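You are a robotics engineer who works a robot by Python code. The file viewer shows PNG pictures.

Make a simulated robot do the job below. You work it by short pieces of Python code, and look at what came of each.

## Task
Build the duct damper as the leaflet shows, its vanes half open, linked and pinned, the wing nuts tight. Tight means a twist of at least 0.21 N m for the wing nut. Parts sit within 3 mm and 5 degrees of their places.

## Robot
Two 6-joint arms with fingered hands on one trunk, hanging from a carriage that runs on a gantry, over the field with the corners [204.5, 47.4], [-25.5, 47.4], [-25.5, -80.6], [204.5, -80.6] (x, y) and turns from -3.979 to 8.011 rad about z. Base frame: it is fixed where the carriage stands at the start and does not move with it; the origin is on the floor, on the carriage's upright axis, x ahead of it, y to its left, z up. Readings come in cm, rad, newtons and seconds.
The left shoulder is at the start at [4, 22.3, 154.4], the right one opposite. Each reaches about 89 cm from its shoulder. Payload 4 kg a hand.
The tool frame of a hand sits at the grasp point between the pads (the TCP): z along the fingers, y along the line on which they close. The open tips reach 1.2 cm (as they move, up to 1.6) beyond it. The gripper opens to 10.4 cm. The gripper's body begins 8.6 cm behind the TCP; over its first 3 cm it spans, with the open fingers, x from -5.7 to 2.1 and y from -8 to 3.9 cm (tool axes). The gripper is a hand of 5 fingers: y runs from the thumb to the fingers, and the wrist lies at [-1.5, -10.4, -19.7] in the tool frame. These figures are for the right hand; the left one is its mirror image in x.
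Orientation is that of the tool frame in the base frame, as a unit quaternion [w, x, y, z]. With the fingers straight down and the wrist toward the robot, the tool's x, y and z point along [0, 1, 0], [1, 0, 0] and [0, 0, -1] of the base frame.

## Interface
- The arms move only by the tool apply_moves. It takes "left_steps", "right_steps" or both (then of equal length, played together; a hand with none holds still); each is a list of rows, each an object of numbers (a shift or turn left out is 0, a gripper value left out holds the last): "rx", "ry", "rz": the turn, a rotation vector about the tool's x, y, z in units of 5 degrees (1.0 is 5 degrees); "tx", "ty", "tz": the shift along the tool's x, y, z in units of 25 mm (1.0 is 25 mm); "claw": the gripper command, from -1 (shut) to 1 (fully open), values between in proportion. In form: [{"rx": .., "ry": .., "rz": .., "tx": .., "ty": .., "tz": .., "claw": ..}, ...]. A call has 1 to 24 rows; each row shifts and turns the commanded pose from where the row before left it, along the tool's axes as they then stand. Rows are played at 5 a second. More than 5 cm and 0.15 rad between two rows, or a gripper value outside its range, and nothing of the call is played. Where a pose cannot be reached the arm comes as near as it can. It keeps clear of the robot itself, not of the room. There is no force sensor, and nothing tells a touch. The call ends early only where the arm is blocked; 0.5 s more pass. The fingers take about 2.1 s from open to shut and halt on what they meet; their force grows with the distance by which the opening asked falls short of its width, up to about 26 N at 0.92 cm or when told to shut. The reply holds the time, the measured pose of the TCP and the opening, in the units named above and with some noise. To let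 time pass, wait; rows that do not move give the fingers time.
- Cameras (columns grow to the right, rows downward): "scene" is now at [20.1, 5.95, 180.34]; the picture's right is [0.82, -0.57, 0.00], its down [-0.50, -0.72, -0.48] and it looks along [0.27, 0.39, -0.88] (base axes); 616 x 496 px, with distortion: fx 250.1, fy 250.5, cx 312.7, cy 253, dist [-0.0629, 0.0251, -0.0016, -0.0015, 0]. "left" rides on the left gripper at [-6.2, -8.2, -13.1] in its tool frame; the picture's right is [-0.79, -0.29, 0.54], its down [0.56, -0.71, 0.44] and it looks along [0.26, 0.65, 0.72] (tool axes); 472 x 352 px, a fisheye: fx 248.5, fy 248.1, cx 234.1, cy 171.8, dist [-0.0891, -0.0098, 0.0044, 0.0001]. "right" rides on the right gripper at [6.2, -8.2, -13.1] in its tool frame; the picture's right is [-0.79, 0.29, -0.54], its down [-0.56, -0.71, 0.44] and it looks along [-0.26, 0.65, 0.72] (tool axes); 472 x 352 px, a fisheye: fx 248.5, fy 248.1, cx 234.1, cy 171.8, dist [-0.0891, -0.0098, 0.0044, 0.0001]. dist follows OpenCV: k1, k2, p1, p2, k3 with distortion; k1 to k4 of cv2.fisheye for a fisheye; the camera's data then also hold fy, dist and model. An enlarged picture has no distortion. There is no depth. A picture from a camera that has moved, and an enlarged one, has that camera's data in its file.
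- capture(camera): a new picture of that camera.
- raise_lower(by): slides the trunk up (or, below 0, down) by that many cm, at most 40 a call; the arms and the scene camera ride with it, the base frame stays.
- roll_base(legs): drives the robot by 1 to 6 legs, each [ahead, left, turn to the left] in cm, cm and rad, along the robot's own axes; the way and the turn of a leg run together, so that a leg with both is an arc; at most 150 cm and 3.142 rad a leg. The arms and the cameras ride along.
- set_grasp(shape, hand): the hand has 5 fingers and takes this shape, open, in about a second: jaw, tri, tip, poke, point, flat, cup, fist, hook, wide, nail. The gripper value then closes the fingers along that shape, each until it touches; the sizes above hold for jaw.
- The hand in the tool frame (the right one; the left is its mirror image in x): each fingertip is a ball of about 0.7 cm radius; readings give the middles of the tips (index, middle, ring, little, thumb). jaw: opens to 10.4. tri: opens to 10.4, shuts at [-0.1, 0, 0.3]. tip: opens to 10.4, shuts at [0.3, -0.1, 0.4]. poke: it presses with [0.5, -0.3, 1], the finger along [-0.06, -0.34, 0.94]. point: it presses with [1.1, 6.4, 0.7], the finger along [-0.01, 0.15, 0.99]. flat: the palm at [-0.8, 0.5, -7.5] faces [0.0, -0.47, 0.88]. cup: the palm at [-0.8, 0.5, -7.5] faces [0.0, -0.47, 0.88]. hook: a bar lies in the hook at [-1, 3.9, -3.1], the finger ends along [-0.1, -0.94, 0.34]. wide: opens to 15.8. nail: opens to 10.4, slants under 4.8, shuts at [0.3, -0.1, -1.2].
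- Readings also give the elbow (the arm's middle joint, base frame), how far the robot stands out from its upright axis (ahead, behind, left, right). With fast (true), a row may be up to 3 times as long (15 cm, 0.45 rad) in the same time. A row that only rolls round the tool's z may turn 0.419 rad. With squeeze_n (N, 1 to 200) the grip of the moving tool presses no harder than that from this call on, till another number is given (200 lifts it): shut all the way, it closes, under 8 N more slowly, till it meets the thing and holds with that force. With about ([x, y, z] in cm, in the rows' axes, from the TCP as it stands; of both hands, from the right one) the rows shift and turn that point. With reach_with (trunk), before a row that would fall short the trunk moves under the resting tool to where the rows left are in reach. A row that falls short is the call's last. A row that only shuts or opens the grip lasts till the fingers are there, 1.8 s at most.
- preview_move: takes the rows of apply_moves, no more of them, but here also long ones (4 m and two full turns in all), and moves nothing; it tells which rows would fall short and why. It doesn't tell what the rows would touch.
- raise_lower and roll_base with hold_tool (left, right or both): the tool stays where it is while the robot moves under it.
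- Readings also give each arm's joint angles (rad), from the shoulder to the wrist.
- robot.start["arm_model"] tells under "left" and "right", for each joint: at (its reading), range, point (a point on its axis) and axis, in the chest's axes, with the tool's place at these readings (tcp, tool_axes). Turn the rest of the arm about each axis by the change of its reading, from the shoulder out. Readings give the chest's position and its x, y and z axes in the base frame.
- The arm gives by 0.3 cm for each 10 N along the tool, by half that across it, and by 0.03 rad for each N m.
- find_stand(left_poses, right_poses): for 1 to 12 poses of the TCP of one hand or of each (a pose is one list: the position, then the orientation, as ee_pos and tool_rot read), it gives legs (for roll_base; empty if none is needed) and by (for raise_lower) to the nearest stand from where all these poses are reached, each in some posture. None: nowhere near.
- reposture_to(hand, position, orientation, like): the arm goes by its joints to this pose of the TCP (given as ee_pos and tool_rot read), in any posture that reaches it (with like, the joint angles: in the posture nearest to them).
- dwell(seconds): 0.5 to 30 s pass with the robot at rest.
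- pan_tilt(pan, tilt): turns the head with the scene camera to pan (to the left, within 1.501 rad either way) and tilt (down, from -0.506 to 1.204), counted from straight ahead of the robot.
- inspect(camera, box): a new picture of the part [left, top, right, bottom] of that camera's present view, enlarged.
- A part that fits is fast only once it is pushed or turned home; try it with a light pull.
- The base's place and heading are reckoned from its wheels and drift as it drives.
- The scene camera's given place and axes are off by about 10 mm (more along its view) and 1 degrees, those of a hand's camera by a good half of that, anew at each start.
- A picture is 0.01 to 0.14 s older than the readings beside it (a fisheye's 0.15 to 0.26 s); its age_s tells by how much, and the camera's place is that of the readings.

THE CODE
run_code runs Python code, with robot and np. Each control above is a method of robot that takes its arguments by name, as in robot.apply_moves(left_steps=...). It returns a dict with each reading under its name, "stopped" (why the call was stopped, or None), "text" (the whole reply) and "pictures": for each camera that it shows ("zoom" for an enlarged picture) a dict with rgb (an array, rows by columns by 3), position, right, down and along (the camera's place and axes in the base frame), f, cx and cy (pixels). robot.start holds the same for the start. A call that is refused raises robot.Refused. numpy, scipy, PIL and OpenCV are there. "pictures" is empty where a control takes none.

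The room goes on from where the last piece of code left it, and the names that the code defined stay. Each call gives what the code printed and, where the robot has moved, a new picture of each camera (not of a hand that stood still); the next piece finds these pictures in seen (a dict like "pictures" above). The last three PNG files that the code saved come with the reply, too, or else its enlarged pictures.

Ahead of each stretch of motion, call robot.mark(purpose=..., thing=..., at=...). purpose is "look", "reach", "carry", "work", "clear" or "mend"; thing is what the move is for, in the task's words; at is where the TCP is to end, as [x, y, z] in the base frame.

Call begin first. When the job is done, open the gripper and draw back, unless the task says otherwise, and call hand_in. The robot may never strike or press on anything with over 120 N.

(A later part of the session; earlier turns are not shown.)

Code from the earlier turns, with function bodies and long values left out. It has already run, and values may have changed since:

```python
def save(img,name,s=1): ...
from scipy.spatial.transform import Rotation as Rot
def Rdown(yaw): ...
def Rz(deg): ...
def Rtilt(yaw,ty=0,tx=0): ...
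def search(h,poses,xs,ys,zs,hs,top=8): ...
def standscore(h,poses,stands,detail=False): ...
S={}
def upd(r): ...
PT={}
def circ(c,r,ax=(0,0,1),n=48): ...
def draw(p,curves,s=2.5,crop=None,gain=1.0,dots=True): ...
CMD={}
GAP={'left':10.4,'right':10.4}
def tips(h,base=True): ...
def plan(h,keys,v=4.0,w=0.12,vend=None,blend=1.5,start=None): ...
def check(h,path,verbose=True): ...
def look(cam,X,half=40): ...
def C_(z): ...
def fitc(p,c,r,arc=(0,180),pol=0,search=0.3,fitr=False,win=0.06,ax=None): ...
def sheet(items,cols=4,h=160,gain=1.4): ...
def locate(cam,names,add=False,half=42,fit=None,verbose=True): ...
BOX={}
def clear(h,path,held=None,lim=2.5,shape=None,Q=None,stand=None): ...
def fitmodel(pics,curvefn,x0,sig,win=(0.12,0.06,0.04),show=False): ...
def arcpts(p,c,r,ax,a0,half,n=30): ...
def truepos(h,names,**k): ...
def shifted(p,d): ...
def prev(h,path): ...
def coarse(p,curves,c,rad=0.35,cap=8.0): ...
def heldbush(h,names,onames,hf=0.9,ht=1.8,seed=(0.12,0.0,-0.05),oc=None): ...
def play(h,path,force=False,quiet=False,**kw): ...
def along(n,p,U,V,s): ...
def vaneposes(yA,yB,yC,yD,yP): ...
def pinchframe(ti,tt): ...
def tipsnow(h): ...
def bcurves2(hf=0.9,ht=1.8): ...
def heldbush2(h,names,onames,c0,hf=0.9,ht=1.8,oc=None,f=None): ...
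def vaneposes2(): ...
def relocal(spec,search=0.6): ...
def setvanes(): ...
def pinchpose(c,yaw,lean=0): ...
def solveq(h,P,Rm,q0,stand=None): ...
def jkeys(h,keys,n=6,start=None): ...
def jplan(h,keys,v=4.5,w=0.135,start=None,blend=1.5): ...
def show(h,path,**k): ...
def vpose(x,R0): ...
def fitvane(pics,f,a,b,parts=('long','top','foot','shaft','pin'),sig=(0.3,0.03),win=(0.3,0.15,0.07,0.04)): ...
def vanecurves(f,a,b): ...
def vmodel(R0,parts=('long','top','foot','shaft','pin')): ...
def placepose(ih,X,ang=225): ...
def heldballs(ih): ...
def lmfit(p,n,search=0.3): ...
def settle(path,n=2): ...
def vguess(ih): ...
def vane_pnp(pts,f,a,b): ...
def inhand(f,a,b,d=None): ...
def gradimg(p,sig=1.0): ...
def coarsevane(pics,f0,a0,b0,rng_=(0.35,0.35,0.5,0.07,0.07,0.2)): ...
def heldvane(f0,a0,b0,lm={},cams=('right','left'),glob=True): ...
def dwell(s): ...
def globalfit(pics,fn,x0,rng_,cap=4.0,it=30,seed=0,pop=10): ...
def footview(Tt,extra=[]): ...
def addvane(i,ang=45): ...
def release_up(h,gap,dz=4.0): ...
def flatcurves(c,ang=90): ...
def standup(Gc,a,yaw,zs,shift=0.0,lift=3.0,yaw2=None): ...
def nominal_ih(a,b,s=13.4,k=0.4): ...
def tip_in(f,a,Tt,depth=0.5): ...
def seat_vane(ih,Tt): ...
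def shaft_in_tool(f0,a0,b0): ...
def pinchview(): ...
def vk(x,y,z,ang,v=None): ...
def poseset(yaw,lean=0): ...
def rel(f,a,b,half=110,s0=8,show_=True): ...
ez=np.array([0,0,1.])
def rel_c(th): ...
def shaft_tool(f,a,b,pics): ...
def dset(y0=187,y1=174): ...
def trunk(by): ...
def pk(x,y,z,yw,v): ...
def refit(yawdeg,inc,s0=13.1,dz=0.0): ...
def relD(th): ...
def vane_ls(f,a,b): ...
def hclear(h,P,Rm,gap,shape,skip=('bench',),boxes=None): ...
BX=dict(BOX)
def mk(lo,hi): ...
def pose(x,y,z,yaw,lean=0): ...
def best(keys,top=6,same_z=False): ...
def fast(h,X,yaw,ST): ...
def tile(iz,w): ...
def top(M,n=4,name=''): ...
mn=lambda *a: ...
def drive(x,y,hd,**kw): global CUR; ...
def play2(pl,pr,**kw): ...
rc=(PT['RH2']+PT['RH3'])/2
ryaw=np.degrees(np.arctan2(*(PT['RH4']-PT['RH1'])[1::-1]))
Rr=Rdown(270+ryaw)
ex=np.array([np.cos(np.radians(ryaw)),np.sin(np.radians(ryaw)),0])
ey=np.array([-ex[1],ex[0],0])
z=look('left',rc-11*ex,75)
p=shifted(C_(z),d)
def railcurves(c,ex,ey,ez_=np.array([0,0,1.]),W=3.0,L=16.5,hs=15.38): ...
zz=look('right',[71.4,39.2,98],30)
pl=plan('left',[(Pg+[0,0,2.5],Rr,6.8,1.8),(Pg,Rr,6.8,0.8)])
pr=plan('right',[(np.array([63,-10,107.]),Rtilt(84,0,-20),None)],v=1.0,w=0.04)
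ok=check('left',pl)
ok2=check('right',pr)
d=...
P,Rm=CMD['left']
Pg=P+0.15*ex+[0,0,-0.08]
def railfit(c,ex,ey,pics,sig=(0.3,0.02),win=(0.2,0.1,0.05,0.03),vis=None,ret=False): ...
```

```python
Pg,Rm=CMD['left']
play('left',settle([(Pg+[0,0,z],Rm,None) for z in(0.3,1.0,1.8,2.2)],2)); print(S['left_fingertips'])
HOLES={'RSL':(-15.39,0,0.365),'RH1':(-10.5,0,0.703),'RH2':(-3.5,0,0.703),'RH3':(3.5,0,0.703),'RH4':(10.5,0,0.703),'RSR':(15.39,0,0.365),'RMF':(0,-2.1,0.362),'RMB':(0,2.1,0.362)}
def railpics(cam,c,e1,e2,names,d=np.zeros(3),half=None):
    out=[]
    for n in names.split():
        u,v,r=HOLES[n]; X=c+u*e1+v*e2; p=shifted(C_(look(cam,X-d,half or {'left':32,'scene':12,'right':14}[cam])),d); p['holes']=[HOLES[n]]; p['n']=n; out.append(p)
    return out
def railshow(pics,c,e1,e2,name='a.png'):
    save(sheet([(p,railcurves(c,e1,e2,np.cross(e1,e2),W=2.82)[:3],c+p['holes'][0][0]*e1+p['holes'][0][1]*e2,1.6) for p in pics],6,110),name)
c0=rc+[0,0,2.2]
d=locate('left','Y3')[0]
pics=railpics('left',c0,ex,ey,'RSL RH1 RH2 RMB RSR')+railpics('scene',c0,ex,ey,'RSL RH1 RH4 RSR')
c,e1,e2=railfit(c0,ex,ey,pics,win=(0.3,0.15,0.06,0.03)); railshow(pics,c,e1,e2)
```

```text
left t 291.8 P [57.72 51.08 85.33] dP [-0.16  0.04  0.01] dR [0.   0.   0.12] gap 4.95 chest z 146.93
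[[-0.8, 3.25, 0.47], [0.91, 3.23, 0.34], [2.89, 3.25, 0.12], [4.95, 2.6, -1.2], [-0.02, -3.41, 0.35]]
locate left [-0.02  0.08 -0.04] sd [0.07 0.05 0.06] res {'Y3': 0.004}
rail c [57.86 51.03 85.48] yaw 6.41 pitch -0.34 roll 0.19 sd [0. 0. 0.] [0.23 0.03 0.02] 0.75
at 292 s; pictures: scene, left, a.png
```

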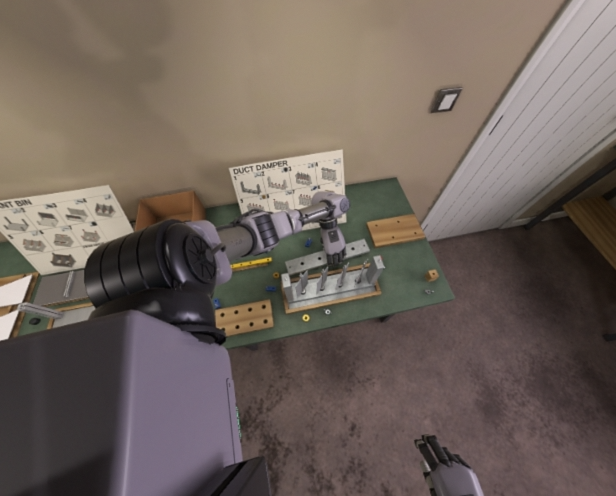

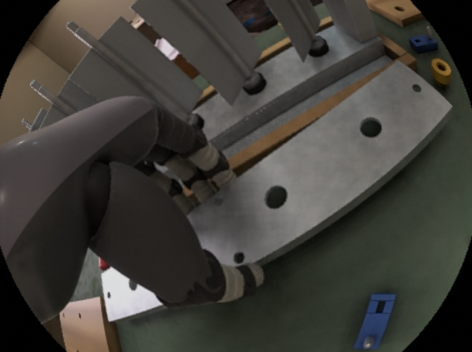

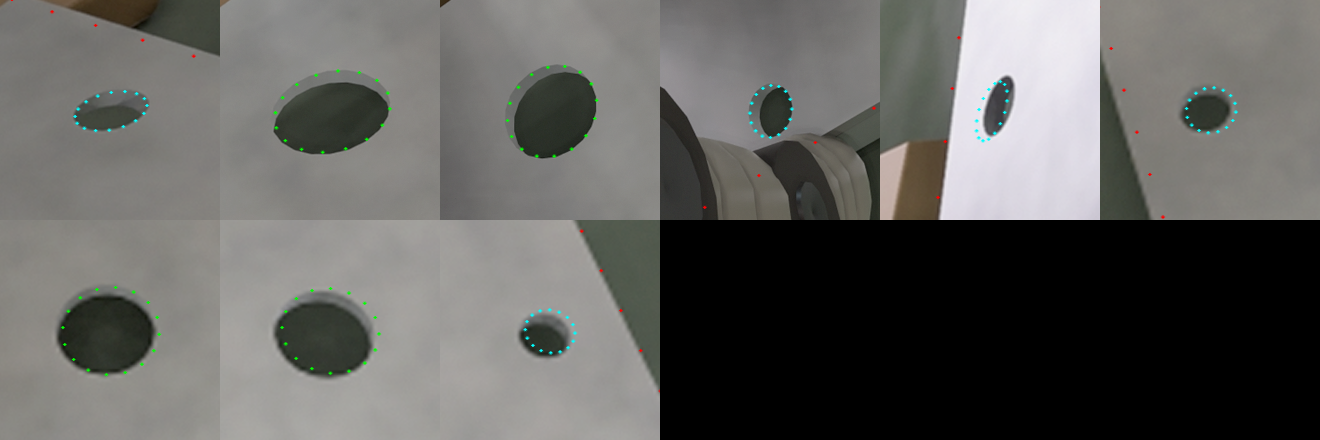

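```python
ihR=(lambda P,Rm:(Rm.T@(c-P),Rm.T@e1,Rm.T@e2))(*CMD['left']); print(ihR)
dS=locate('scene','Y2 Y3 B1 B3 B4')[0]; dRt=locate('right','Y2 Y3')[0]
def studcurves(p,X,r=0.3):
    n=np.cross(ez,X-p['position']); n/=np.linalg.norm(n)
    return [(np.linspace(X+s*r*n-0.2*ez,X+s*r*n-1.3*ez,12),0) for s in(1,-1)]
its=[]
for cam,d in(('scene',dS),('right',dRt)):
    for n,X in[('SL',PT['SL'])]+[('S%d'%i,np.r_[PT['H%d'%i][:2],101.15]) for i in(1,2,3,4)]+[('SR',PT['SR'])]:
        p=shifted(C_(look(cam,X-[0,0,0.7]-d,10 if cam=='scene' else 12)),d)
        cv=[circ(X,0.2,n=12),circ(X-[0,0,1.65],0.3,n=12)] if n in('SL','SR') else [X[None],circ(X-[0,0,1.4],0.4,n=16)]
        its.append((p,cv,X-[0,0,0.7],1.5))
save(sheet(its,6,115),'a.png')
```

```text
(array([-0.03,  0.01, -0.16]), array([ 1.  , -0.02,  0.01]), array([-0.02, -1.  , -0.  ]))
locate scene [0.04 0.02 0.01] sd [0.04 0.04 0.07] res {'Y2': 0.03, 'Y3': 0.022, 'B1': 0.016, 'B3': 0.019, 'B4': 0.023}
poor Y3 0.039 0.6833333333333333
locate right [-0.09 -0.08 -0.09] sd [0.04 0.09 0.06] res {'Y2': 0.032}
at 292 s; pictures: a.png
```

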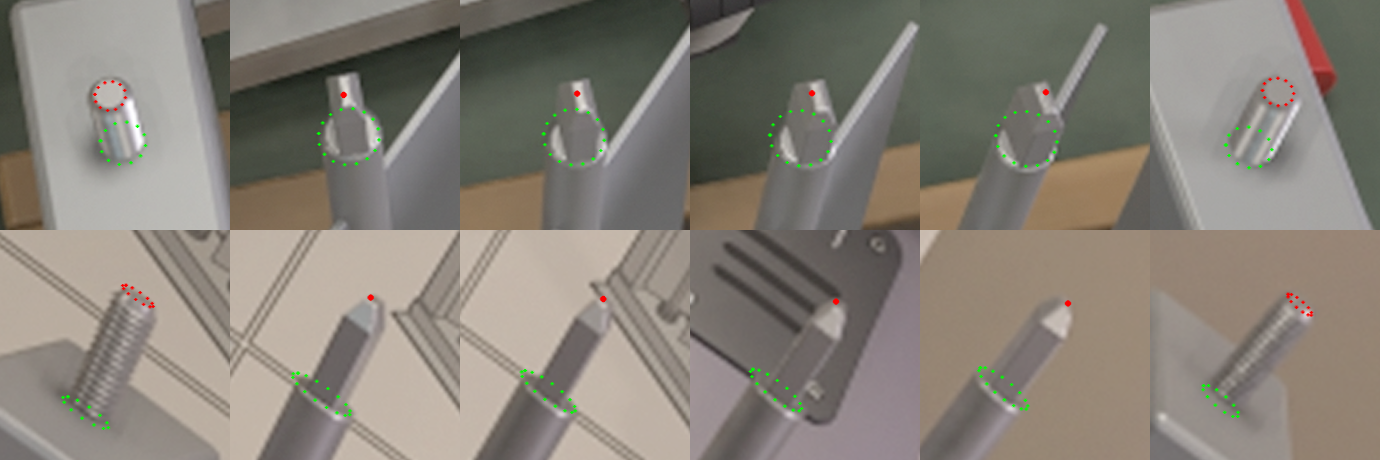

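```python
RC=(PT['SL']+PT['SR'])/2; RY=np.degrees(np.arctan2(*(PT['SR']-PT['SL'])[1::-1])); print(RC,RY)
def railpose(X,yaw,ih=None):
    ct,a1,a2=ih or ihR; Mt=np.array([a1,a2,np.cross(a1,a2)]).T; Rm=Rz(yaw)@Mt.T; return np.array(X,float)-Rm@ct,Rm
def railballs(ih): ct,a1,a2=ih; n=np.cross(a1,a2); X=[ct+u*a1+v*a2+w*n for u in np.linspace(-16.4,16.4,34) for v in(-2.72,2.72) for w in(-0.1,-1.2)]; return X,[0.1]*len(X)
keys=[(*railpose([57.5,51.3,92],5),None,2.5),(*railpose([57,50,101.5],3),None,3.0),(*railpose([56.6,46,104],1.5),None,2.5),(*railpose([RC[0],RC[1],103.8],RY),None,2.2),(*railpose([RC[0],RC[1],102.0],RY),None,0.6)]
path=plan('left',keys,blend=2.0); BOX.pop('rail'); ok=check('left',path); clear('left',path,held=railballs(ihR))
robot.mark(purpose='carry',thing='top rail',at=[float(x) for x in path[-1][0]])
if ok: play('left',settle(path,2)); print(S['left_fingertips'])
def railmeas(c0,e1,e2,first=False):
    dS=locate('scene','Y2 Y3 B1 B3 B4',verbose=False)[0]; dRt=locate('right','Y2',verbose=False)[0]
    pics=railpics('scene',c0,e1,e2,'RSL RH1 RH4 RSR',dS)
    for u in(-13,13):
        p=shifted(C_(look('right',c0+u*e1-dRt,22)),dRt); p['holes']=[HOLES['RSL' if u<0 else 'RSR'],HOLES['RH1' if u<0 else 'RH4']]; p['edges']=[(u-3,u+3,-2.82,0),(u-3,u+3,2.82,0)]; pics.append(p)
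    c,e1,e2=railfit(c0,e1,e2,pics,win=((0.3,0.15,0.06,0.03) if first else (0.12,0.06,0.03)))
    print('left hole - stud',(c-15.39*e1-PT['SL']),'right hole - stud',(c+15.39*e1-PT['SR']))
    railshow(pics,c,e1,e2); return c,e1,e2
def railguess(ih=None): ct,a1,a2=ih or ihR; P,Rm=CMD['left']; return P+Rm@ct,Rm@a1,Rm@a2
c,e1,e2=railmeas(*railguess(),True)
```

```text
[ 56.05  39.14 100.13] 0.12044092299583344
rows 15 err 0.01 margins [0.92 0.83 0.51 1.12 0.46 1.02] min|q6| 1.36 max dq [0.06 0.09 0.13 0.08 0.05 0.08] end q [-0.22  0.94  1.97  1.54 -1.43 -1.36]
clear {'held-tray': (2.3, 0), 'fingers-shaft3': (1.8, 9), 'held-postL': (0.6, 14), 'held-postR': (0.6, 14), 'held-shaft1': (1.4, 9), 'held-shaft2': (1.4, 9), 'held-shaft3': (1.4, 9), 'held-shaft4': (1.4, 9)}
left t 295.3 P [ 55.83  39.41 101.87] dP [-0.24  0.26  0.03] dR [-0.04  0.34 -0.36] gap 4.94 chest z 146.93
[[-0.8, 3.25, 0.47], [0.91, 3.23, 0.34], [2.89, 3.25, 0.12], [4.95, 2.6, -1.2], [-0.04, -3.41, 0.16]]
rail c [ 56.09  39.31 101.82] yaw -0.47 pitch -0.63 roll -1.52 sd [0. 0. 0.] [0.04 0.01 0.01] 0.47
left hole - stud [0.04 0.33 1.84] right hole - stud [0.05 0.02 1.54]
at 295 s; pictures: scene, left, a.png
```

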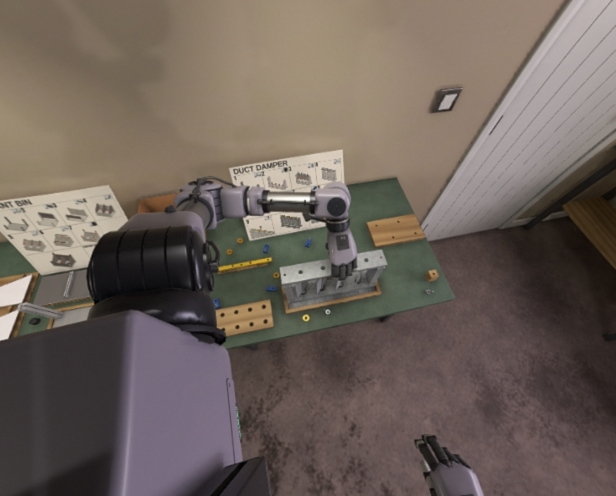

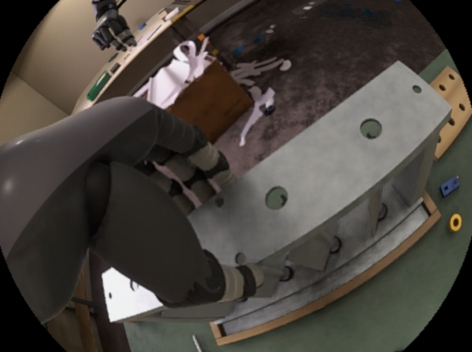

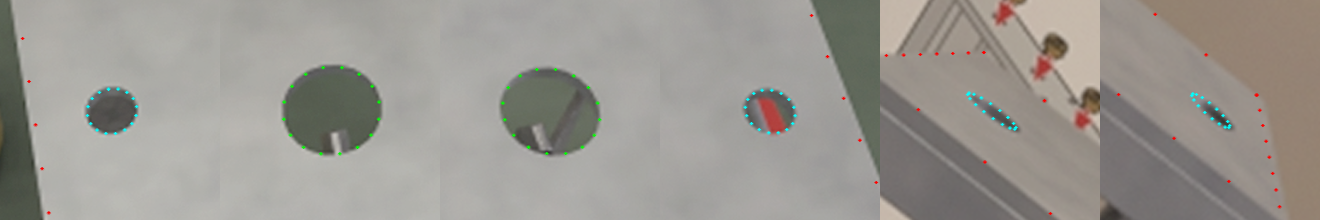

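```python
def upd_ih(c,e1,e2):
    global ihR; P,Rm=CMD['left']; ihR=(Rm.T@(c-P),Rm.T@e1,Rm.T@e2)
upd_ih(c,e1,e2)
path=plan('left',[(*railpose([RC[0],RC[1],101.6],RY),None,0.15),(*railpose([RC[0],RC[1],100.65],RY),None,0.3)],w=0.015,blend=0)
robot.mark(purpose='carry',thing='top rail',at=[float(x) for x in path[-1][0]])
play('left',settle(path,2)); print(S['left_fingertips'])
c,e1,e2=railmeas(*railguess(),True)
save(np.hstack([look('right',[56,39,99],60)['rgb'],look('left',[46,39,100],70)['rgb']]),'b.png')
```

```text
left t 297.1 P [ 55.95  39.07 100.69] dP [-0.08  0.1   0.03] dR [-0.31  0.17 -0.36] gap 4.94 chest z 146.93
[[-0.8, 3.25, 0.47], [0.91, 3.23, 0.34], [2.89, 3.25, 0.12], [4.95, 2.6, -1.2], [-0.04, -3.41, 0.16]]
rail c [ 56.15  39.1  100.49] yaw 0.06 pitch 0.13 roll -0.28 sd [0. 0. 0.] [0.04 0.01 0.01] 0.39
left hole - stud [ 0.1  -0.02  0.3 ] right hole - stud [ 0.11 -0.05  0.41]
at 297 s; pictures: scene, left, a.png, b.png
```

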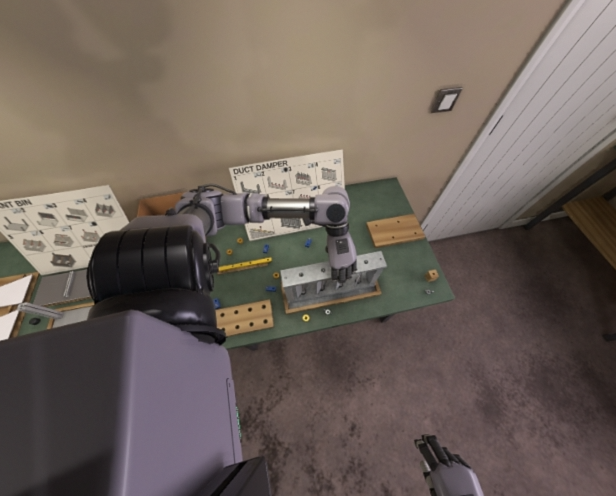

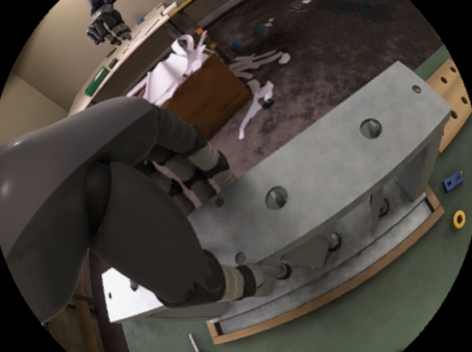

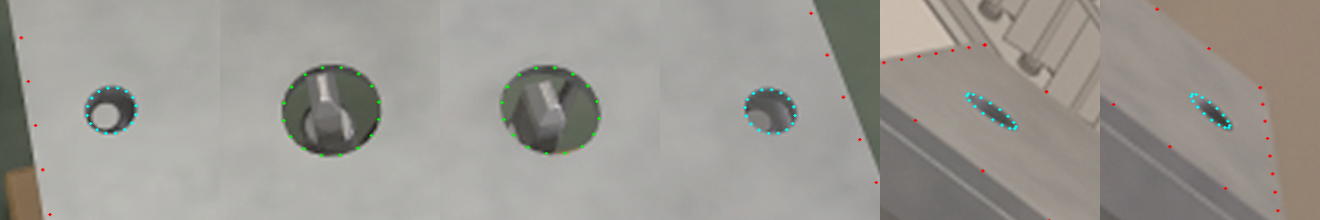

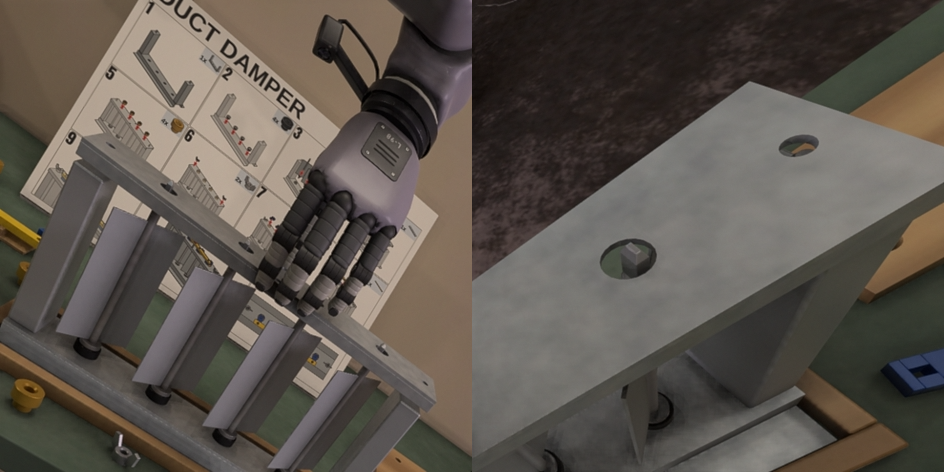

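```python
P,Rm=CMD['left']; P1=P+[-0.11,0.03,0]
path=[(P1,Rm,None),(P1+[0,0,-0.1],Rm,None),(P1+[0,0,-0.3],Rm,None),(P1+[0,0,-0.55],Rm,None),(P1+[0,0,-0.8],Rm,None)]
robot.mark(purpose='carry',thing='top rail',at=[float(x) for x in path[-1][0]])
play('left',settle(path,2)); print(S['left_fingertips'])
c,e1,e2=railmeas(c+[-0.1,0.03,-0.8],e1,e2,True)
save(np.hstack([look('right',[56,39,99],60)['rgb'],look('left',[46,39,100],70)['rgb']]),'b.png')
```

```text
left t 298.6 P [55.84 39.22 99.83] dP [-0.08  0.22 -0.03] dR [-0.31  0.17 -0.47] gap 4.94 chest z 146.93
[[-0.8, 3.25, 0.47], [0.91, 3.23, 0.34], [2.89, 3.25, 0.12], [4.95, 2.6, -1.2], [-0.04, -3.41, 0.16]]
rail c [56.02 39.08 99.73] yaw 0.03 pitch 0.12 roll -0.29 sd [0. 0. 0.] [0.04 0.01 0.01] 0.53
left hole - stud [-0.03 -0.03 -0.46] right hole - stud [-0.02 -0.08 -0.34]
at 299 s; pictures: scene, left, a.png, b.png
```

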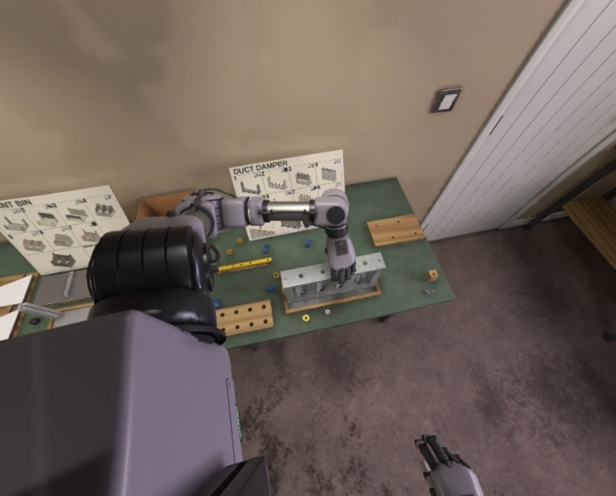

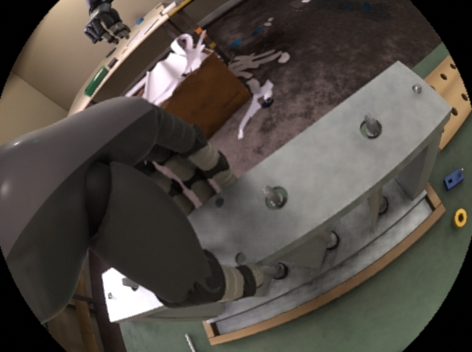

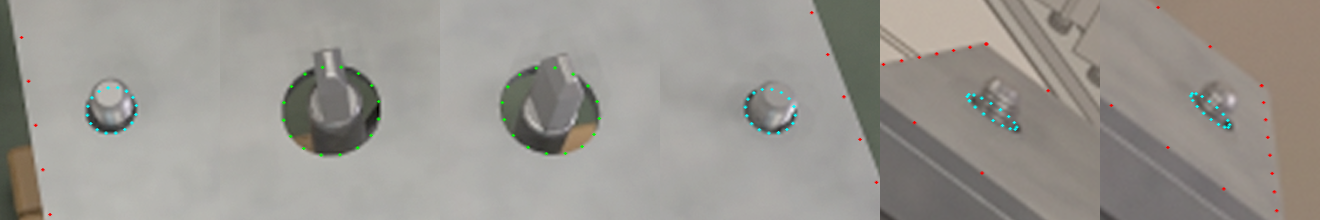

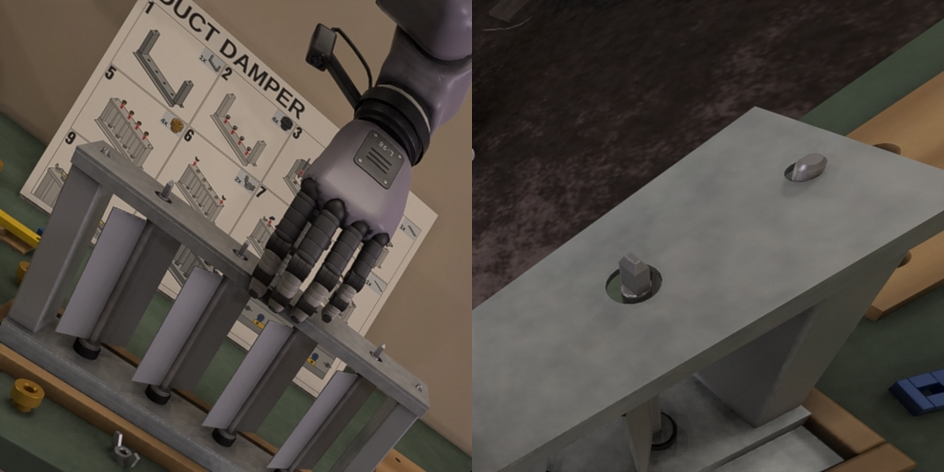

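```python
P,Rm=CMD['left']; P1=P+[0.01,0.03,-1.08]
robot.mark(purpose='carry',thing='top rail',at=[float(x) for x in P1])
play('left',settle([(P+(P1-P)*t,Rm,None) for t in(0.25,0.55,0.85,1)],2)); print(S['left_fingertips'])
c,e1,e2=railmeas(c+[0,0.03,-1.0],e1,e2,True)
save(np.hstack([look('right',[41,39,98],18)['rgb'],look('right',[71,39,98],18)['rgb']]),'b.png')
```

```text
left t 299.9 P [55.91 39.02 98.93] dP [-0.02 -0.01  0.15] dR [-0.31  0.17 -0.36] gap 4.9 chest z 146.93
[[-0.8, 3.25, 0.47], [0.91, 3.23, 0.34], [2.89, 3.25, 0.12], [4.95, 2.6, -1.2], [-0.04, -3.41, 0.16]]
rail c [56.07 39.09 98.85] yaw -0.06 pitch 0.04 roll -0.2 sd [0. 0. 0.] [0.05 0.01 0.01] 0.43
left hole - stud [ 0.01  0.   -1.32] right hole - stud [ 0.03 -0.1  -1.25]
at 300 s; pictures: scene, left, a.png, b.png
```

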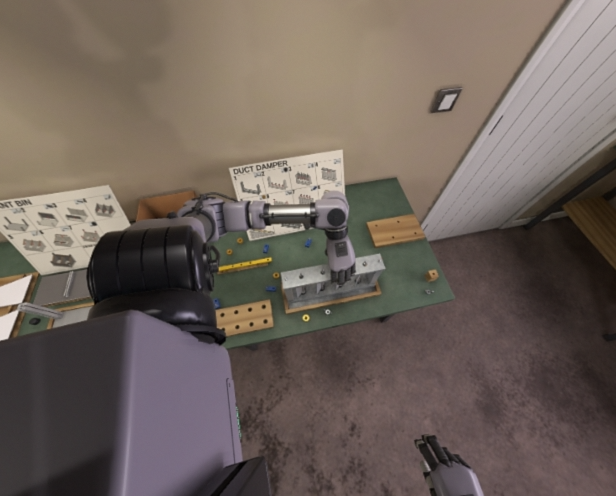

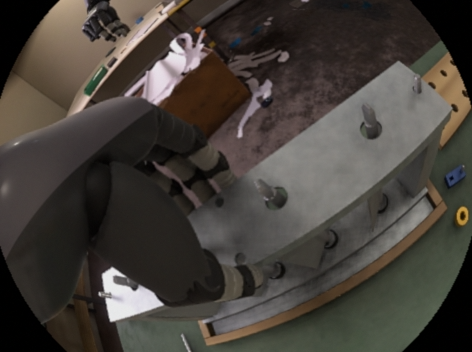

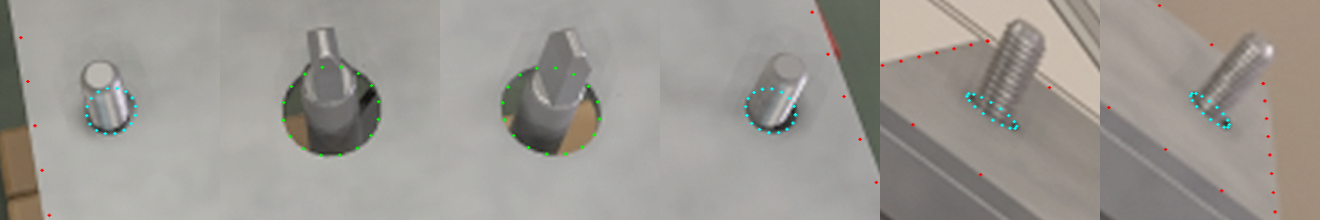

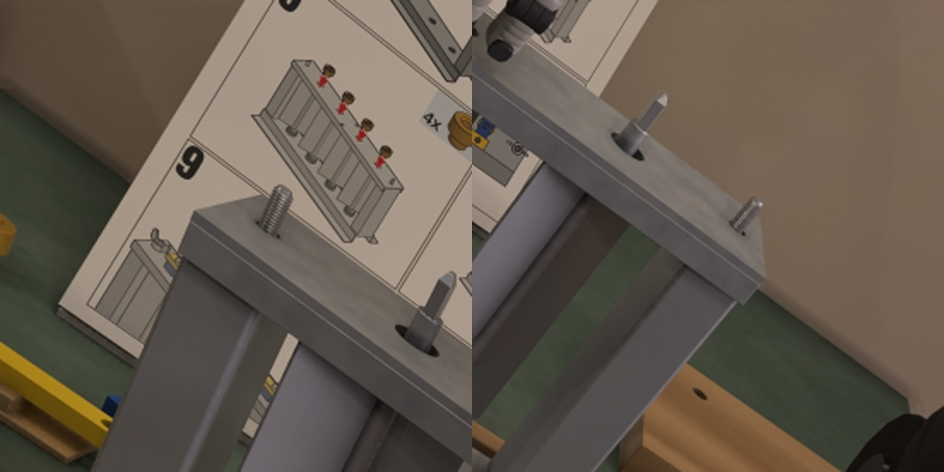

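```python
P,Rm=CMD['left']
robot.mark(purpose='clear',thing='top rail',at=[float(P[0]),float(P[1]),float(P[2]+8)])
play('left',[(P,Rm,7.2),(P,Rm,None)]+[(P+[0,0,z],Rm,None) for z in(0.7,2.2,4.5,6.8,8)])
c,e1,e2=railmeas(c,e1,e2); RAIL=(c,e1,e2)
BOX['toprail']=mk((39.5,36.3,97.5),(72.6,42.0,98.85)); BOX['board8']=BX['board8']; BOX['link']=BX['link']
LB=[pose(24.2,66.3,83.9,95),pose(19.7,61.9,83.9,70),pose(36.8,48,83.9,35),pose(44.8,29.7,83.9,5),pose(45.5,39.2,104,50),pose(52.5,39.2,104,50),pose(66.5,39.2,104,30),pose(66.5,39.2,100,30),pose(45.5,39.2,100,50)]
search('left',LB,np.arange(2,28,3.),np.arange(-13,3,3.),[141,144,147],[-10,-3,3,10],top=8)
```

```text
left t 302.9 P [ 56.04  39.38 106.92] dP [0.11 0.35 0.14] dR [-0.31  0.17 -0.36] gap 7.27 chest z 146.93
rail c [56.07 39.09 98.84] yaw -0.09 pitch 0.04 roll -0.23 sd [0. 0. 0.] [0.05 0.01 0.01] 0.51
left hole - stud [ 0.01  0.01 -1.33] right hole - stud [ 0.03 -0.1  -1.26]
(np.float64(2.0), np.float64(-10.0), 141, 3) 0.42 [0.8 0.5 0.5 0.5 0.4 0.5 0.4 0.4 0.5]
(np.float64(2.0), np.float64(-10.0), 144, 3) 0.41 [0.6 0.4 0.5 0.4 0.5 0.5 0.4 0.4 0.6]
(np.float64(2.0), np.float64(-13.0), 141, 3) 0.39 [0.6 0.4 0.5 0.5 0.5 0.5 0.5 0.5 0.6]
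(np.float64(8.0), np.float64(-13.0), 141, 10) 0.38 [0.7 0.4 0.5 0.5 0.4 0.5 0.4 0.4 0.6]
(np.float64(5.0), np.float64(-10.0), 141, 3) 0.38 [0.8 0.4 0.5 0.5 0.4 0.4 0.5 0.5 0.5]
(np.float64(2.0), np.float64(-7.0), 144, -3) 0.38 [0.7 0.4 0.5 0.5 0.5 0.5 0.5 0.5 0.6]
(np.float64(2.0), np.float64(-7.0), 141, 3) 0.37 [0.9 0.4 0.6 0.4 0.4 0.4 0.4 0.4 0.5]
(np.float64(5.0), np.float64(-7.0), 144, 3) 0.37 [0.8 0.4 0.5 0.4 0.5 0.5 0.4 0.4 0.5]
at 303 s; pictures: scene, left, a.png
```

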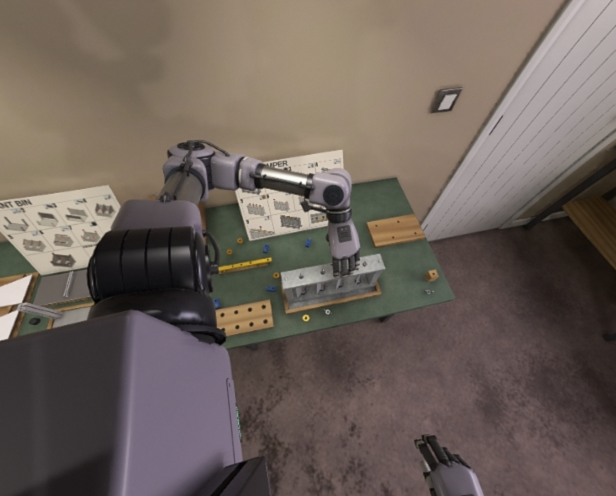

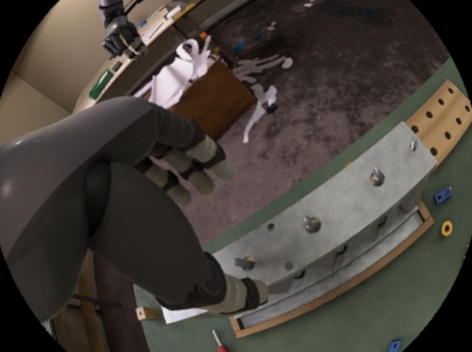

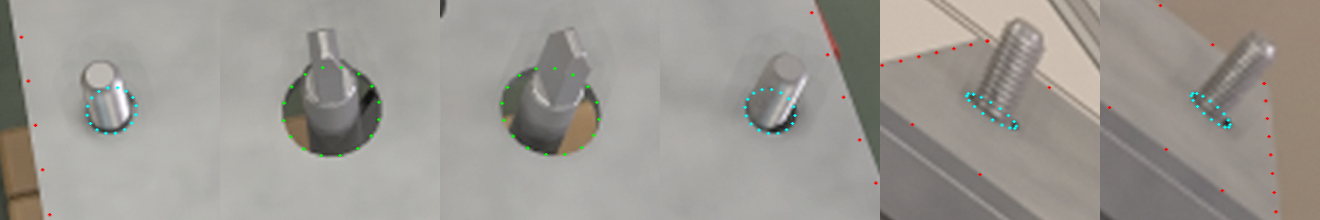

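```python
c,e1,e2=RAIL
for n,m in(('U1','RH1'),('U2','RH2'),('U3','RH3'),('U4','RH4'),('UMF','RMF'),('UMB','RMB'),('USL','RSL'),('USR','RSR')): PT[n]=c+HOLES[m][0]*e1+HOLES[m][1]*e2
_lm0=lmfit
def lmfit(p,n,search=0.3):
    if n in('UMF','UMB'): return fitc(p,PT[n],0.362,(0,110),1,search)
    if n[0]=='U' and n[1] in '1234': return fitc(p,PT[n],0.703,(0,100),1,search)
    if n[0]=='W': return fitc(p,PT[n],RW,(0,110),1,search)
    return _lm0(p,n,search)
dS=locate('scene','Y2 Y3 B1 B3 B4')[0]
for n in 'UMF UMB U1 U2 U3 U4'.split():
    for cam,d in(('scene',dS),):
        p=shifted(C_(look(cam,PT[n],12)),d); cc,r,e,ok=lmfit(p,n); print(n,cam,(cc-PT[n]).round(2),round(e,3),ok)
for n in 'W14 W24 W13 W23 W12 W22'.split():
    p=shifted(C_(look('scene',PT[n],12)),dS); cc,r,e,ok=fitc(p,PT[n],0.76,(0,110),1,0.3,True); print(n,PT[n],(cc-PT[n]).round(2),round(r,3),round(e,3),ok)
print(locate('left','UMF UMB U1 U2')[0])
search('left',LB,np.arange(2,28,3.),np.arange(-13,3,3.),[146.93],[-10,-3,3,10],top=5)
print(standscore('left',LB+[pose(52.9,30.4,83.3,0),pose(52.9,30.4,83.3,90)]+[pose(40.7,39.1,100,w) for w in range(-90,181,30)],[(5,-7,146.9,3),(8,-7,146.9,3),(5,-7,144,3),(5,-10,144,3)]).round(2))
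```

```text
locate scene [0.04 0.01 0.01] sd [0.04 0.04 0.07] res {'Y2': 0.026, 'Y3': 0.024, 'B1': 0.021, 'B3': 0.015, 'B4': 0.016}
UMF scene [-0.09  0.27  0.  ] 0.038 0.5666666666666667
UMB scene [-0.  0.  0.] 0.009 0.7666666666666667
U1 scene [ 0.01 -0.01  0.  ] 0.005 1.0
U2 scene [ 0.   -0.01  0.  ] 0.008 1.0
U3 scene [-0.3  -0.19  0.  ] 0.027 0.75
U4 scene [-0.01 -0.    0.  ] 0.008 0.9833333333333333
W14 [30.55 36.83 83.22] [ 0.03 -0.02  0.  ] 0.794 0.004 1.0
W24 [30.56 31.43 83.19] [0.01 0.   0.  ] 0.795 0.002 1.0
W13 [25.55 36.83 83.2 ] [ 0.03 -0.    0.  ] 0.796 0.004 1.0
W23 [25.58 31.42 83.2 ] [0. 0. 0.] 0.795 0.003 1.0
W12 [20.56 36.81 83.24] [ 0.03 -0.    0.  ] 0.797 0.003 1.0
W22 [20.57 31.43 83.23] [ 0.02 -0.01  0.  ] 0.795 0.003 1.0
locate left [ 0.09 -0.13  0.13] sd [0.01 0.02 0.04] res {'UMF': 0.009, 'UMB': 0.007, 'U1': 0.011, 'U2': 0.004}
[ 0.09 -0.13  0.13]
(np.float64(5.0), np.float64(-4.0), 146.93, -3) 0.37 [0.7 0.4 0.4 0.4 0.4 0.5 0.5 0.5 0.6]
(np.float64(2.0), np.float64(-4.0), 146.93, -3) 0.36 [0.7 0.4 0.4 0.4 0.5 0.5 0.5 0.4 0.5]
(np.float64(5.0), np.float64(-7.0), 146.93, 3) 0.35 [0.7 0.4 0.4 0.4 0.5 0.5 0.4 0.4 0.5]
(np.float64(2.0), np.float64(-7.0), 146.93, -3) 0.35 [0.6 0.3 0.4 0.4 0.6 0.6 0.5 0.5 0.7]
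(np.float64(2.0), np.float64(-10.0), 146.93, 3) 0.34 [0.4 0.3 0.4 0.4 0.6 0.5 0.4 0.4 0.6]
[[  0.66   0.36   0.41   0.35   0.54   0.45   0.4    0.39   0.51   0.35   0.13   0.34   0.77   0.57   0.5    0.49   0.51   0.29   0.01  -7.11 -12.27]
 [  0.64   0.31   0.38   0.37   0.46   0.49   0.43   0.41   0.56   0.36   0.13   0.45   0.7    0.33   0.46   0.43   0.48   0.28  -0.33  -8.35 -13.89]
 [  0.75   0.42   0.49   0.37   0.45   0.47   0.41   0.4    0.54   0.36   0.12   0.35   0.7    0.43   0.43   0.4    0.48   0.21  -1.99  -9.97 -16.04]
 [  0.68   0.35   0.44   0.45   0.5    0.52   0.47   0.45   0.61   0.43   0.18   0.32   0.8    0.35   0.44   0.45   0.51   0.22  -1.44  -8.91 -14.17]]
at 303 s; pictures: 1833_zoom.png, 1835_zoom.png, 1837_zoom.png
```

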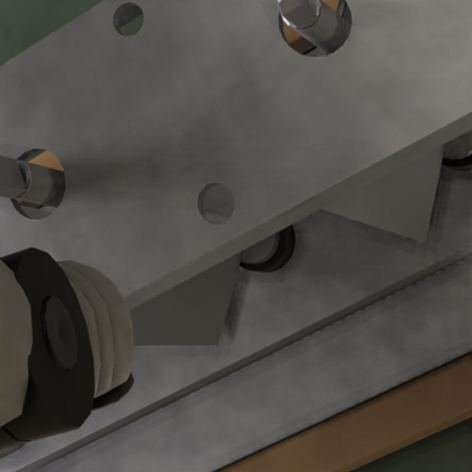

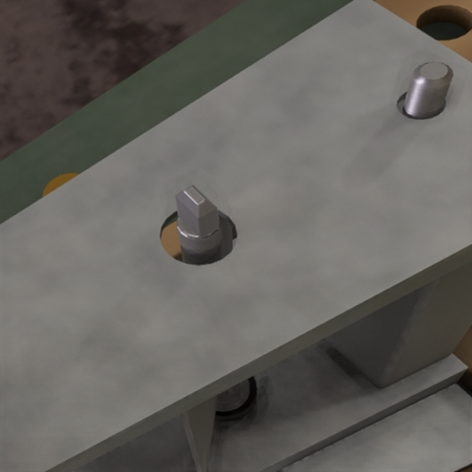

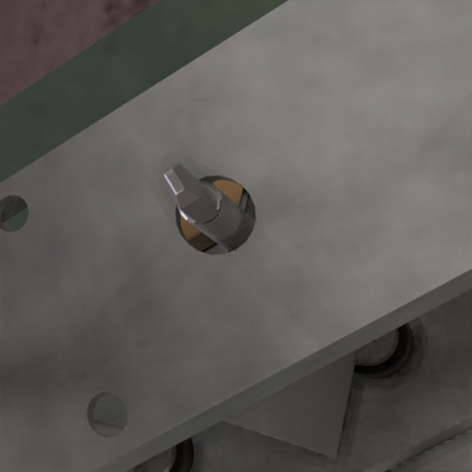

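```python
RW=0.795; BOX['board8']=mk((13,29,82),(33.1,39.4,83.25)); BX['board8']=BOX['board8']
robot.mark(purpose='reach',thing='brass bush',at=[float(PT['Y2'][0]),float(PT['Y2'][1]),83.9])
upd(robot.set_grasp(shape='tri',hand='left')); GAP['left']=10.4
drive(5.5,-7,3); upd(robot.pan_tilt(pan=0.95,tilt=1.0))
print(CMD['left'][0],CMD['right'][0])
relocal([('scene','Y2 Y3 B1 B3 B4 U1 U2 U4 W13 W14 W23 W24'),('left','W13 W14 W23 W24')],0.4)
```

```text
None [5.28, -7.38, 0.057] [  5.42  -7.16 147.  ]
[ 35.52  31.37 106.73] [ 42.76 -17.4  106.92]
scene Y2 [-0.1  -0.09] 0.007 1.0 
scene Y3 [-0.06 -0.05] 0.026 0.68 skip
scene B1 [-0.07 -0.09] 0.011 1.0 
scene B3 [-0.06 -0.05] 0.011 1.0 
scene B4 [-0.09 -0.07] 0.013 1.0 
scene U1 [-0.08 -0.05] 0.047 0.5 skip
scene U2 [-0.07 -0.07] 0.01 0.98 
scene U4 [-0.08 -0.05] 0.007 1.0 
scene W13 [-0.05 -0.06] 0.008 1.0 
scene W14 [-0.06 -0.05] 0.008 1.0 
scene W23 [-0.07 -0.05] 0.011 1.0 
scene W24 [-0.07 -0.05] 0.009 1.0 
left W13 [0.05 0.06] 0.008 1.0 
left W14 [0.05 0.05] 0.01 1.0 
left W23 [0.02 0.05] 0.005 1.0 
left W24 [0.04 0.06] 0.005 1.0
at 307 s; pictures: scene, right, left, a.png
```

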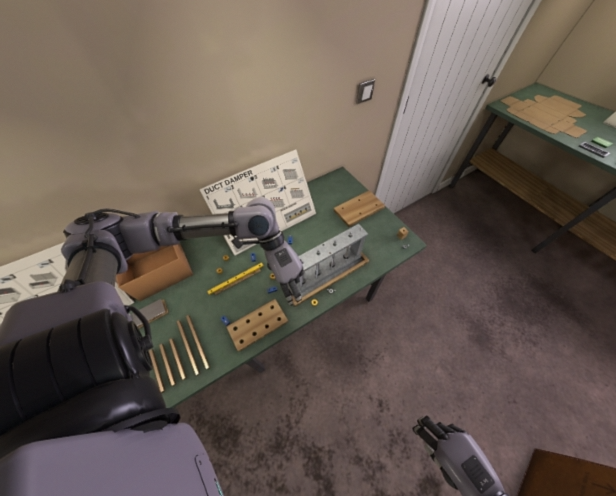

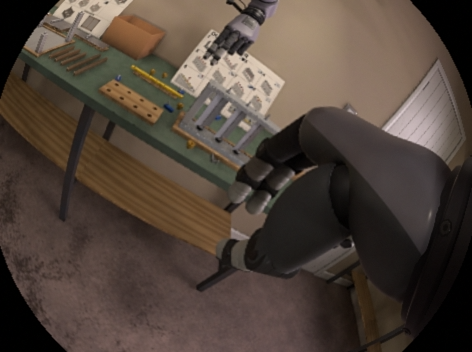

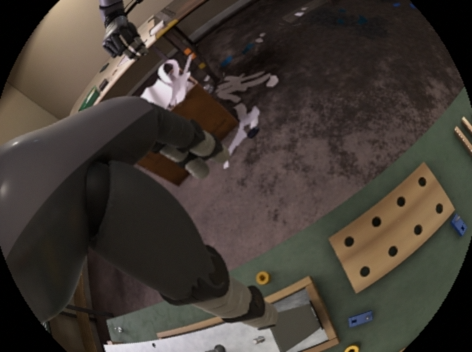

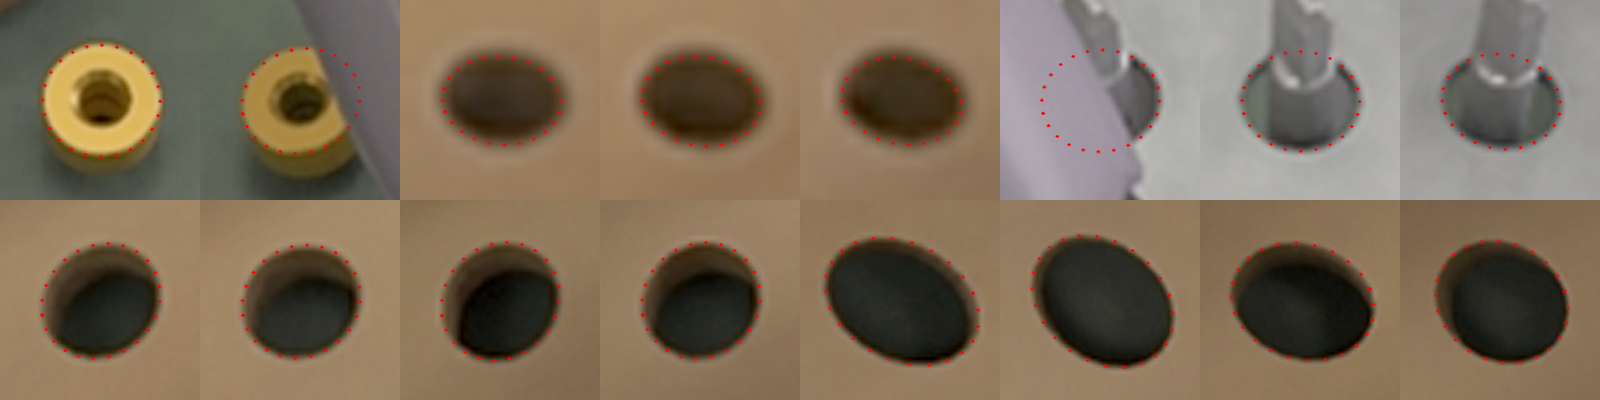

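```python
BT=np.array([0.12,0,-0.1])   # top of a held bush in the left tool frame
def bushpose(X,yaw): Rm=Rtilt(yaw,0,-4); return np.array(X,float)-Rm@BT,Rm
Pg,Rg=bushpose(PT['Y2'],2)
pl=plan('left',[(np.array([40,27,102.]),Rdown(325),4.5),(Pg+[-0.5,-1.8,8],Rg,3.5),(Pg+[0,0,2.2],Rg,3.5,2.2)],v=3.5,w=0.14)
pr=plan('right',[(np.array([56,-17,107.]),Rtilt(78,0,-20),None)],v=1.5,w=0.04)
ok=check('left',pl); clear('left',pl+[(Pg,Rg,3.5)]); ok2=check('right',pr)
robot.mark(purpose='reach',thing='brass bush',at=[float(x) for x in Pg])
if ok and ok2:
    play2(settle(pl,1),pr,squeeze_n=12); T,d=truepos('left','Y2'); print(S['left_fingertips'])
```

```text
rows 16 err 0.0 margins [0.76 0.38 0.32 1.22 0.79 1.8 ] min|q6| 0.67 max dq [0.03 0.12 0.09 0.15 0.09 0.15] end q [-0.22  0.21  1.61  0.22 -0.67 -0.02]
clear {'fingers-toprail': (1.8, 14), 'palm-toprail': (1.3, 15), 'palm-postL': (2.0, 15), 'palm-blade1': (1.7, 16), 'fingers-tray': (1.4, 16), 'fingers-blade1': (2.3, 16), 'wrist-toprail': (2.1, 16), 'fingers-bench': (0.9, 16), 'thumb-tray': (2.5, 16), 'thumb-bench': (0.7, 16)}
rows 10 err 0.01 margins [1.11 0.26 0.35 1.73 0.34 1.98] min|q6| 1.61 max dq [0.04 0.01 0.05 0.01 0.01 0.01] end q [ 0.27  0.09  1.79  1.04 -1.61 -1.02]
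left t 310.9 P [44.75 29.7  86.03] dP [-0.09  0.21  0.01] dR [-0.23  0.11 -0.23] gap 3.42 chest z 147.0
right t 310.9 P [ 56.07 -16.94 107.16] dP [0.07 0.06 0.16] dR [ 0.14 -0.13  0.09] gap 2.63 chest z 147.0
locate left [-0.09 -0.05 -0.07] sd [0.05 0.04 0.08] res {'Y2': 0.005}
true [44.66 29.65 85.96] true-cmd [-0.17  0.16 -0.06]
[[-0.87, 2.43, 0.53], [1.05, 2.5, 0.49], [2.59, -0.71, -5.52], [4.26, -1.06, -6.17], [-0.07, -2.53, 0.28]]
at 311 s; pictures: scene, right, left, 1878_zoom.png
```

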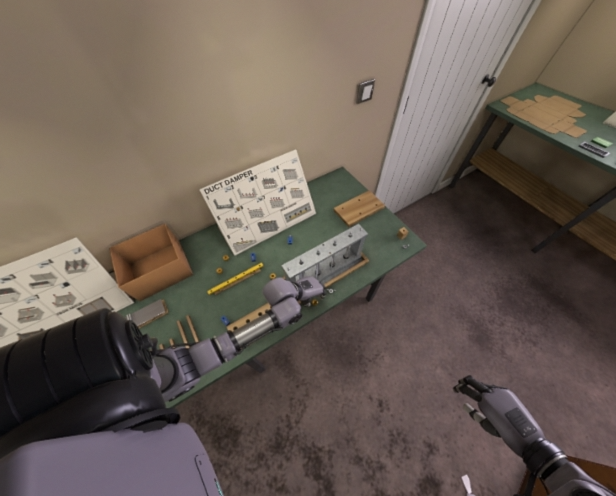

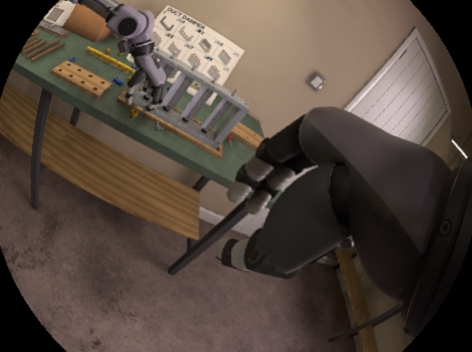

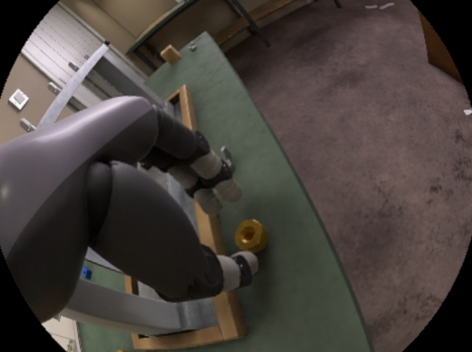

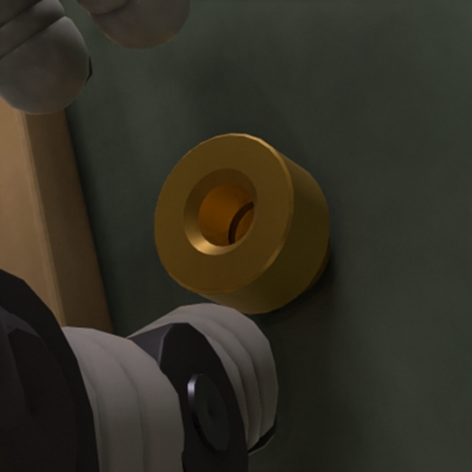

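```python
def pickat(h,Pg,Rg,off,n,hold=2):
    P,Rm=CMD[h]; Pg=Pg-np.r_[off[:2],0.5*off[2]]
    play(h,[(P+(Pg-P)*np.array([min(1,1.6*t),min(1,1.6*t),t]),Rg,None) for t in(0.3,0.7,0.93,1)]+[(Pg,Rg,0)]+[(Pg,Rg,None)]*hold,squeeze_n=n); print(S[h+'_fingertips']); return Pg
Pg=pickat('left',Pg,Rg,T-CMD['left'][0],12)
def shafttop(i): return np.r_[PT['H%d'%i][:2],101.15]
HT=2.0
if 1.3<S['left_finger_gap']<2.3:
    Pe,Re=bushpose(shafttop(4)+[0,0,HT+0.5],20)
    path=plan('left',[(Pg+[0,-0.2,2],Rg,None,1.2),(Pg+[0.5,-1.5,8],Rg,None,3),(np.array([54,29,102.]),Rtilt(12,0,-4),None,4),(Pe+[-2,-2.5,1.3],Re,None,3.5),(Pe,Re,None,1.3)],blend=2)
    ok=check('left',path); clear('left',path,held=([BT+[0,0,1]],[1.3]))
    robot.mark(purpose='carry',thing='brass bush',at=[float(x) for x in Pe])
    if ok: play('left',settle(path,2))
    c0=Pe+Re@BT
    save(np.hstack([look('left',c0-[0,0,1.5],55)['rgb'],look('right',c0-[0,0,1.5],14)['rgb'],look('scene',c0-[0,0,1.5],12)['rgb'][:472]]),'a.png')
```

```text
left t 314.3 P [44.89 29.46 83.95] dP [-0.12  0.12  0.1 ] dR [-0.23  0.11 -0.23] gap 1.56 chest z 147.0
[[-0.62, 1.2, 0.48], [0.94, 1.31, 0.43], [2.71, -0.6, -6.36], [4.22, -0.78, -6.88], [-0.02, -1.72, 0.34]]
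rows 15 err 0.01 margins [0.92 0.35 0.65 2.64 0.82 2.73] min|q6| 0.63 max dq [0.09 0.02 0.11 0.04 0.1  0.05] end q [ 0.47  0.27  1.27  0.08 -1.05  0.24]
clear {'fingers-tray': (1.7, 0), 'fingers-bench': (1.5, 0), 'thumb-bench': (1.4, 0), 'palm-postL': (2.3, 0), 'palm-blade1': (1.9, 0), 'palm-toprail': (1.7, 2), 'wrist-toprail': (2.3, 0), 'held-tray': (2.1, 0), 'held-bench': (0.4, 0), 'fingers-toprail': (1.9, 2), 'held-shaft4': (0.2, 14), 'fingers-shaft4': (1.3, 14), 'thumb-shaft4': (1.2, 14)}
left t 317.9 P [ 66.76  39.27 103.68] dP [0.18 0.22 0.13] dR [-0.2   0.43 -0.21] gap 1.49 chest z 147.0
at 318 s; pictures: scene, left, a.png
```

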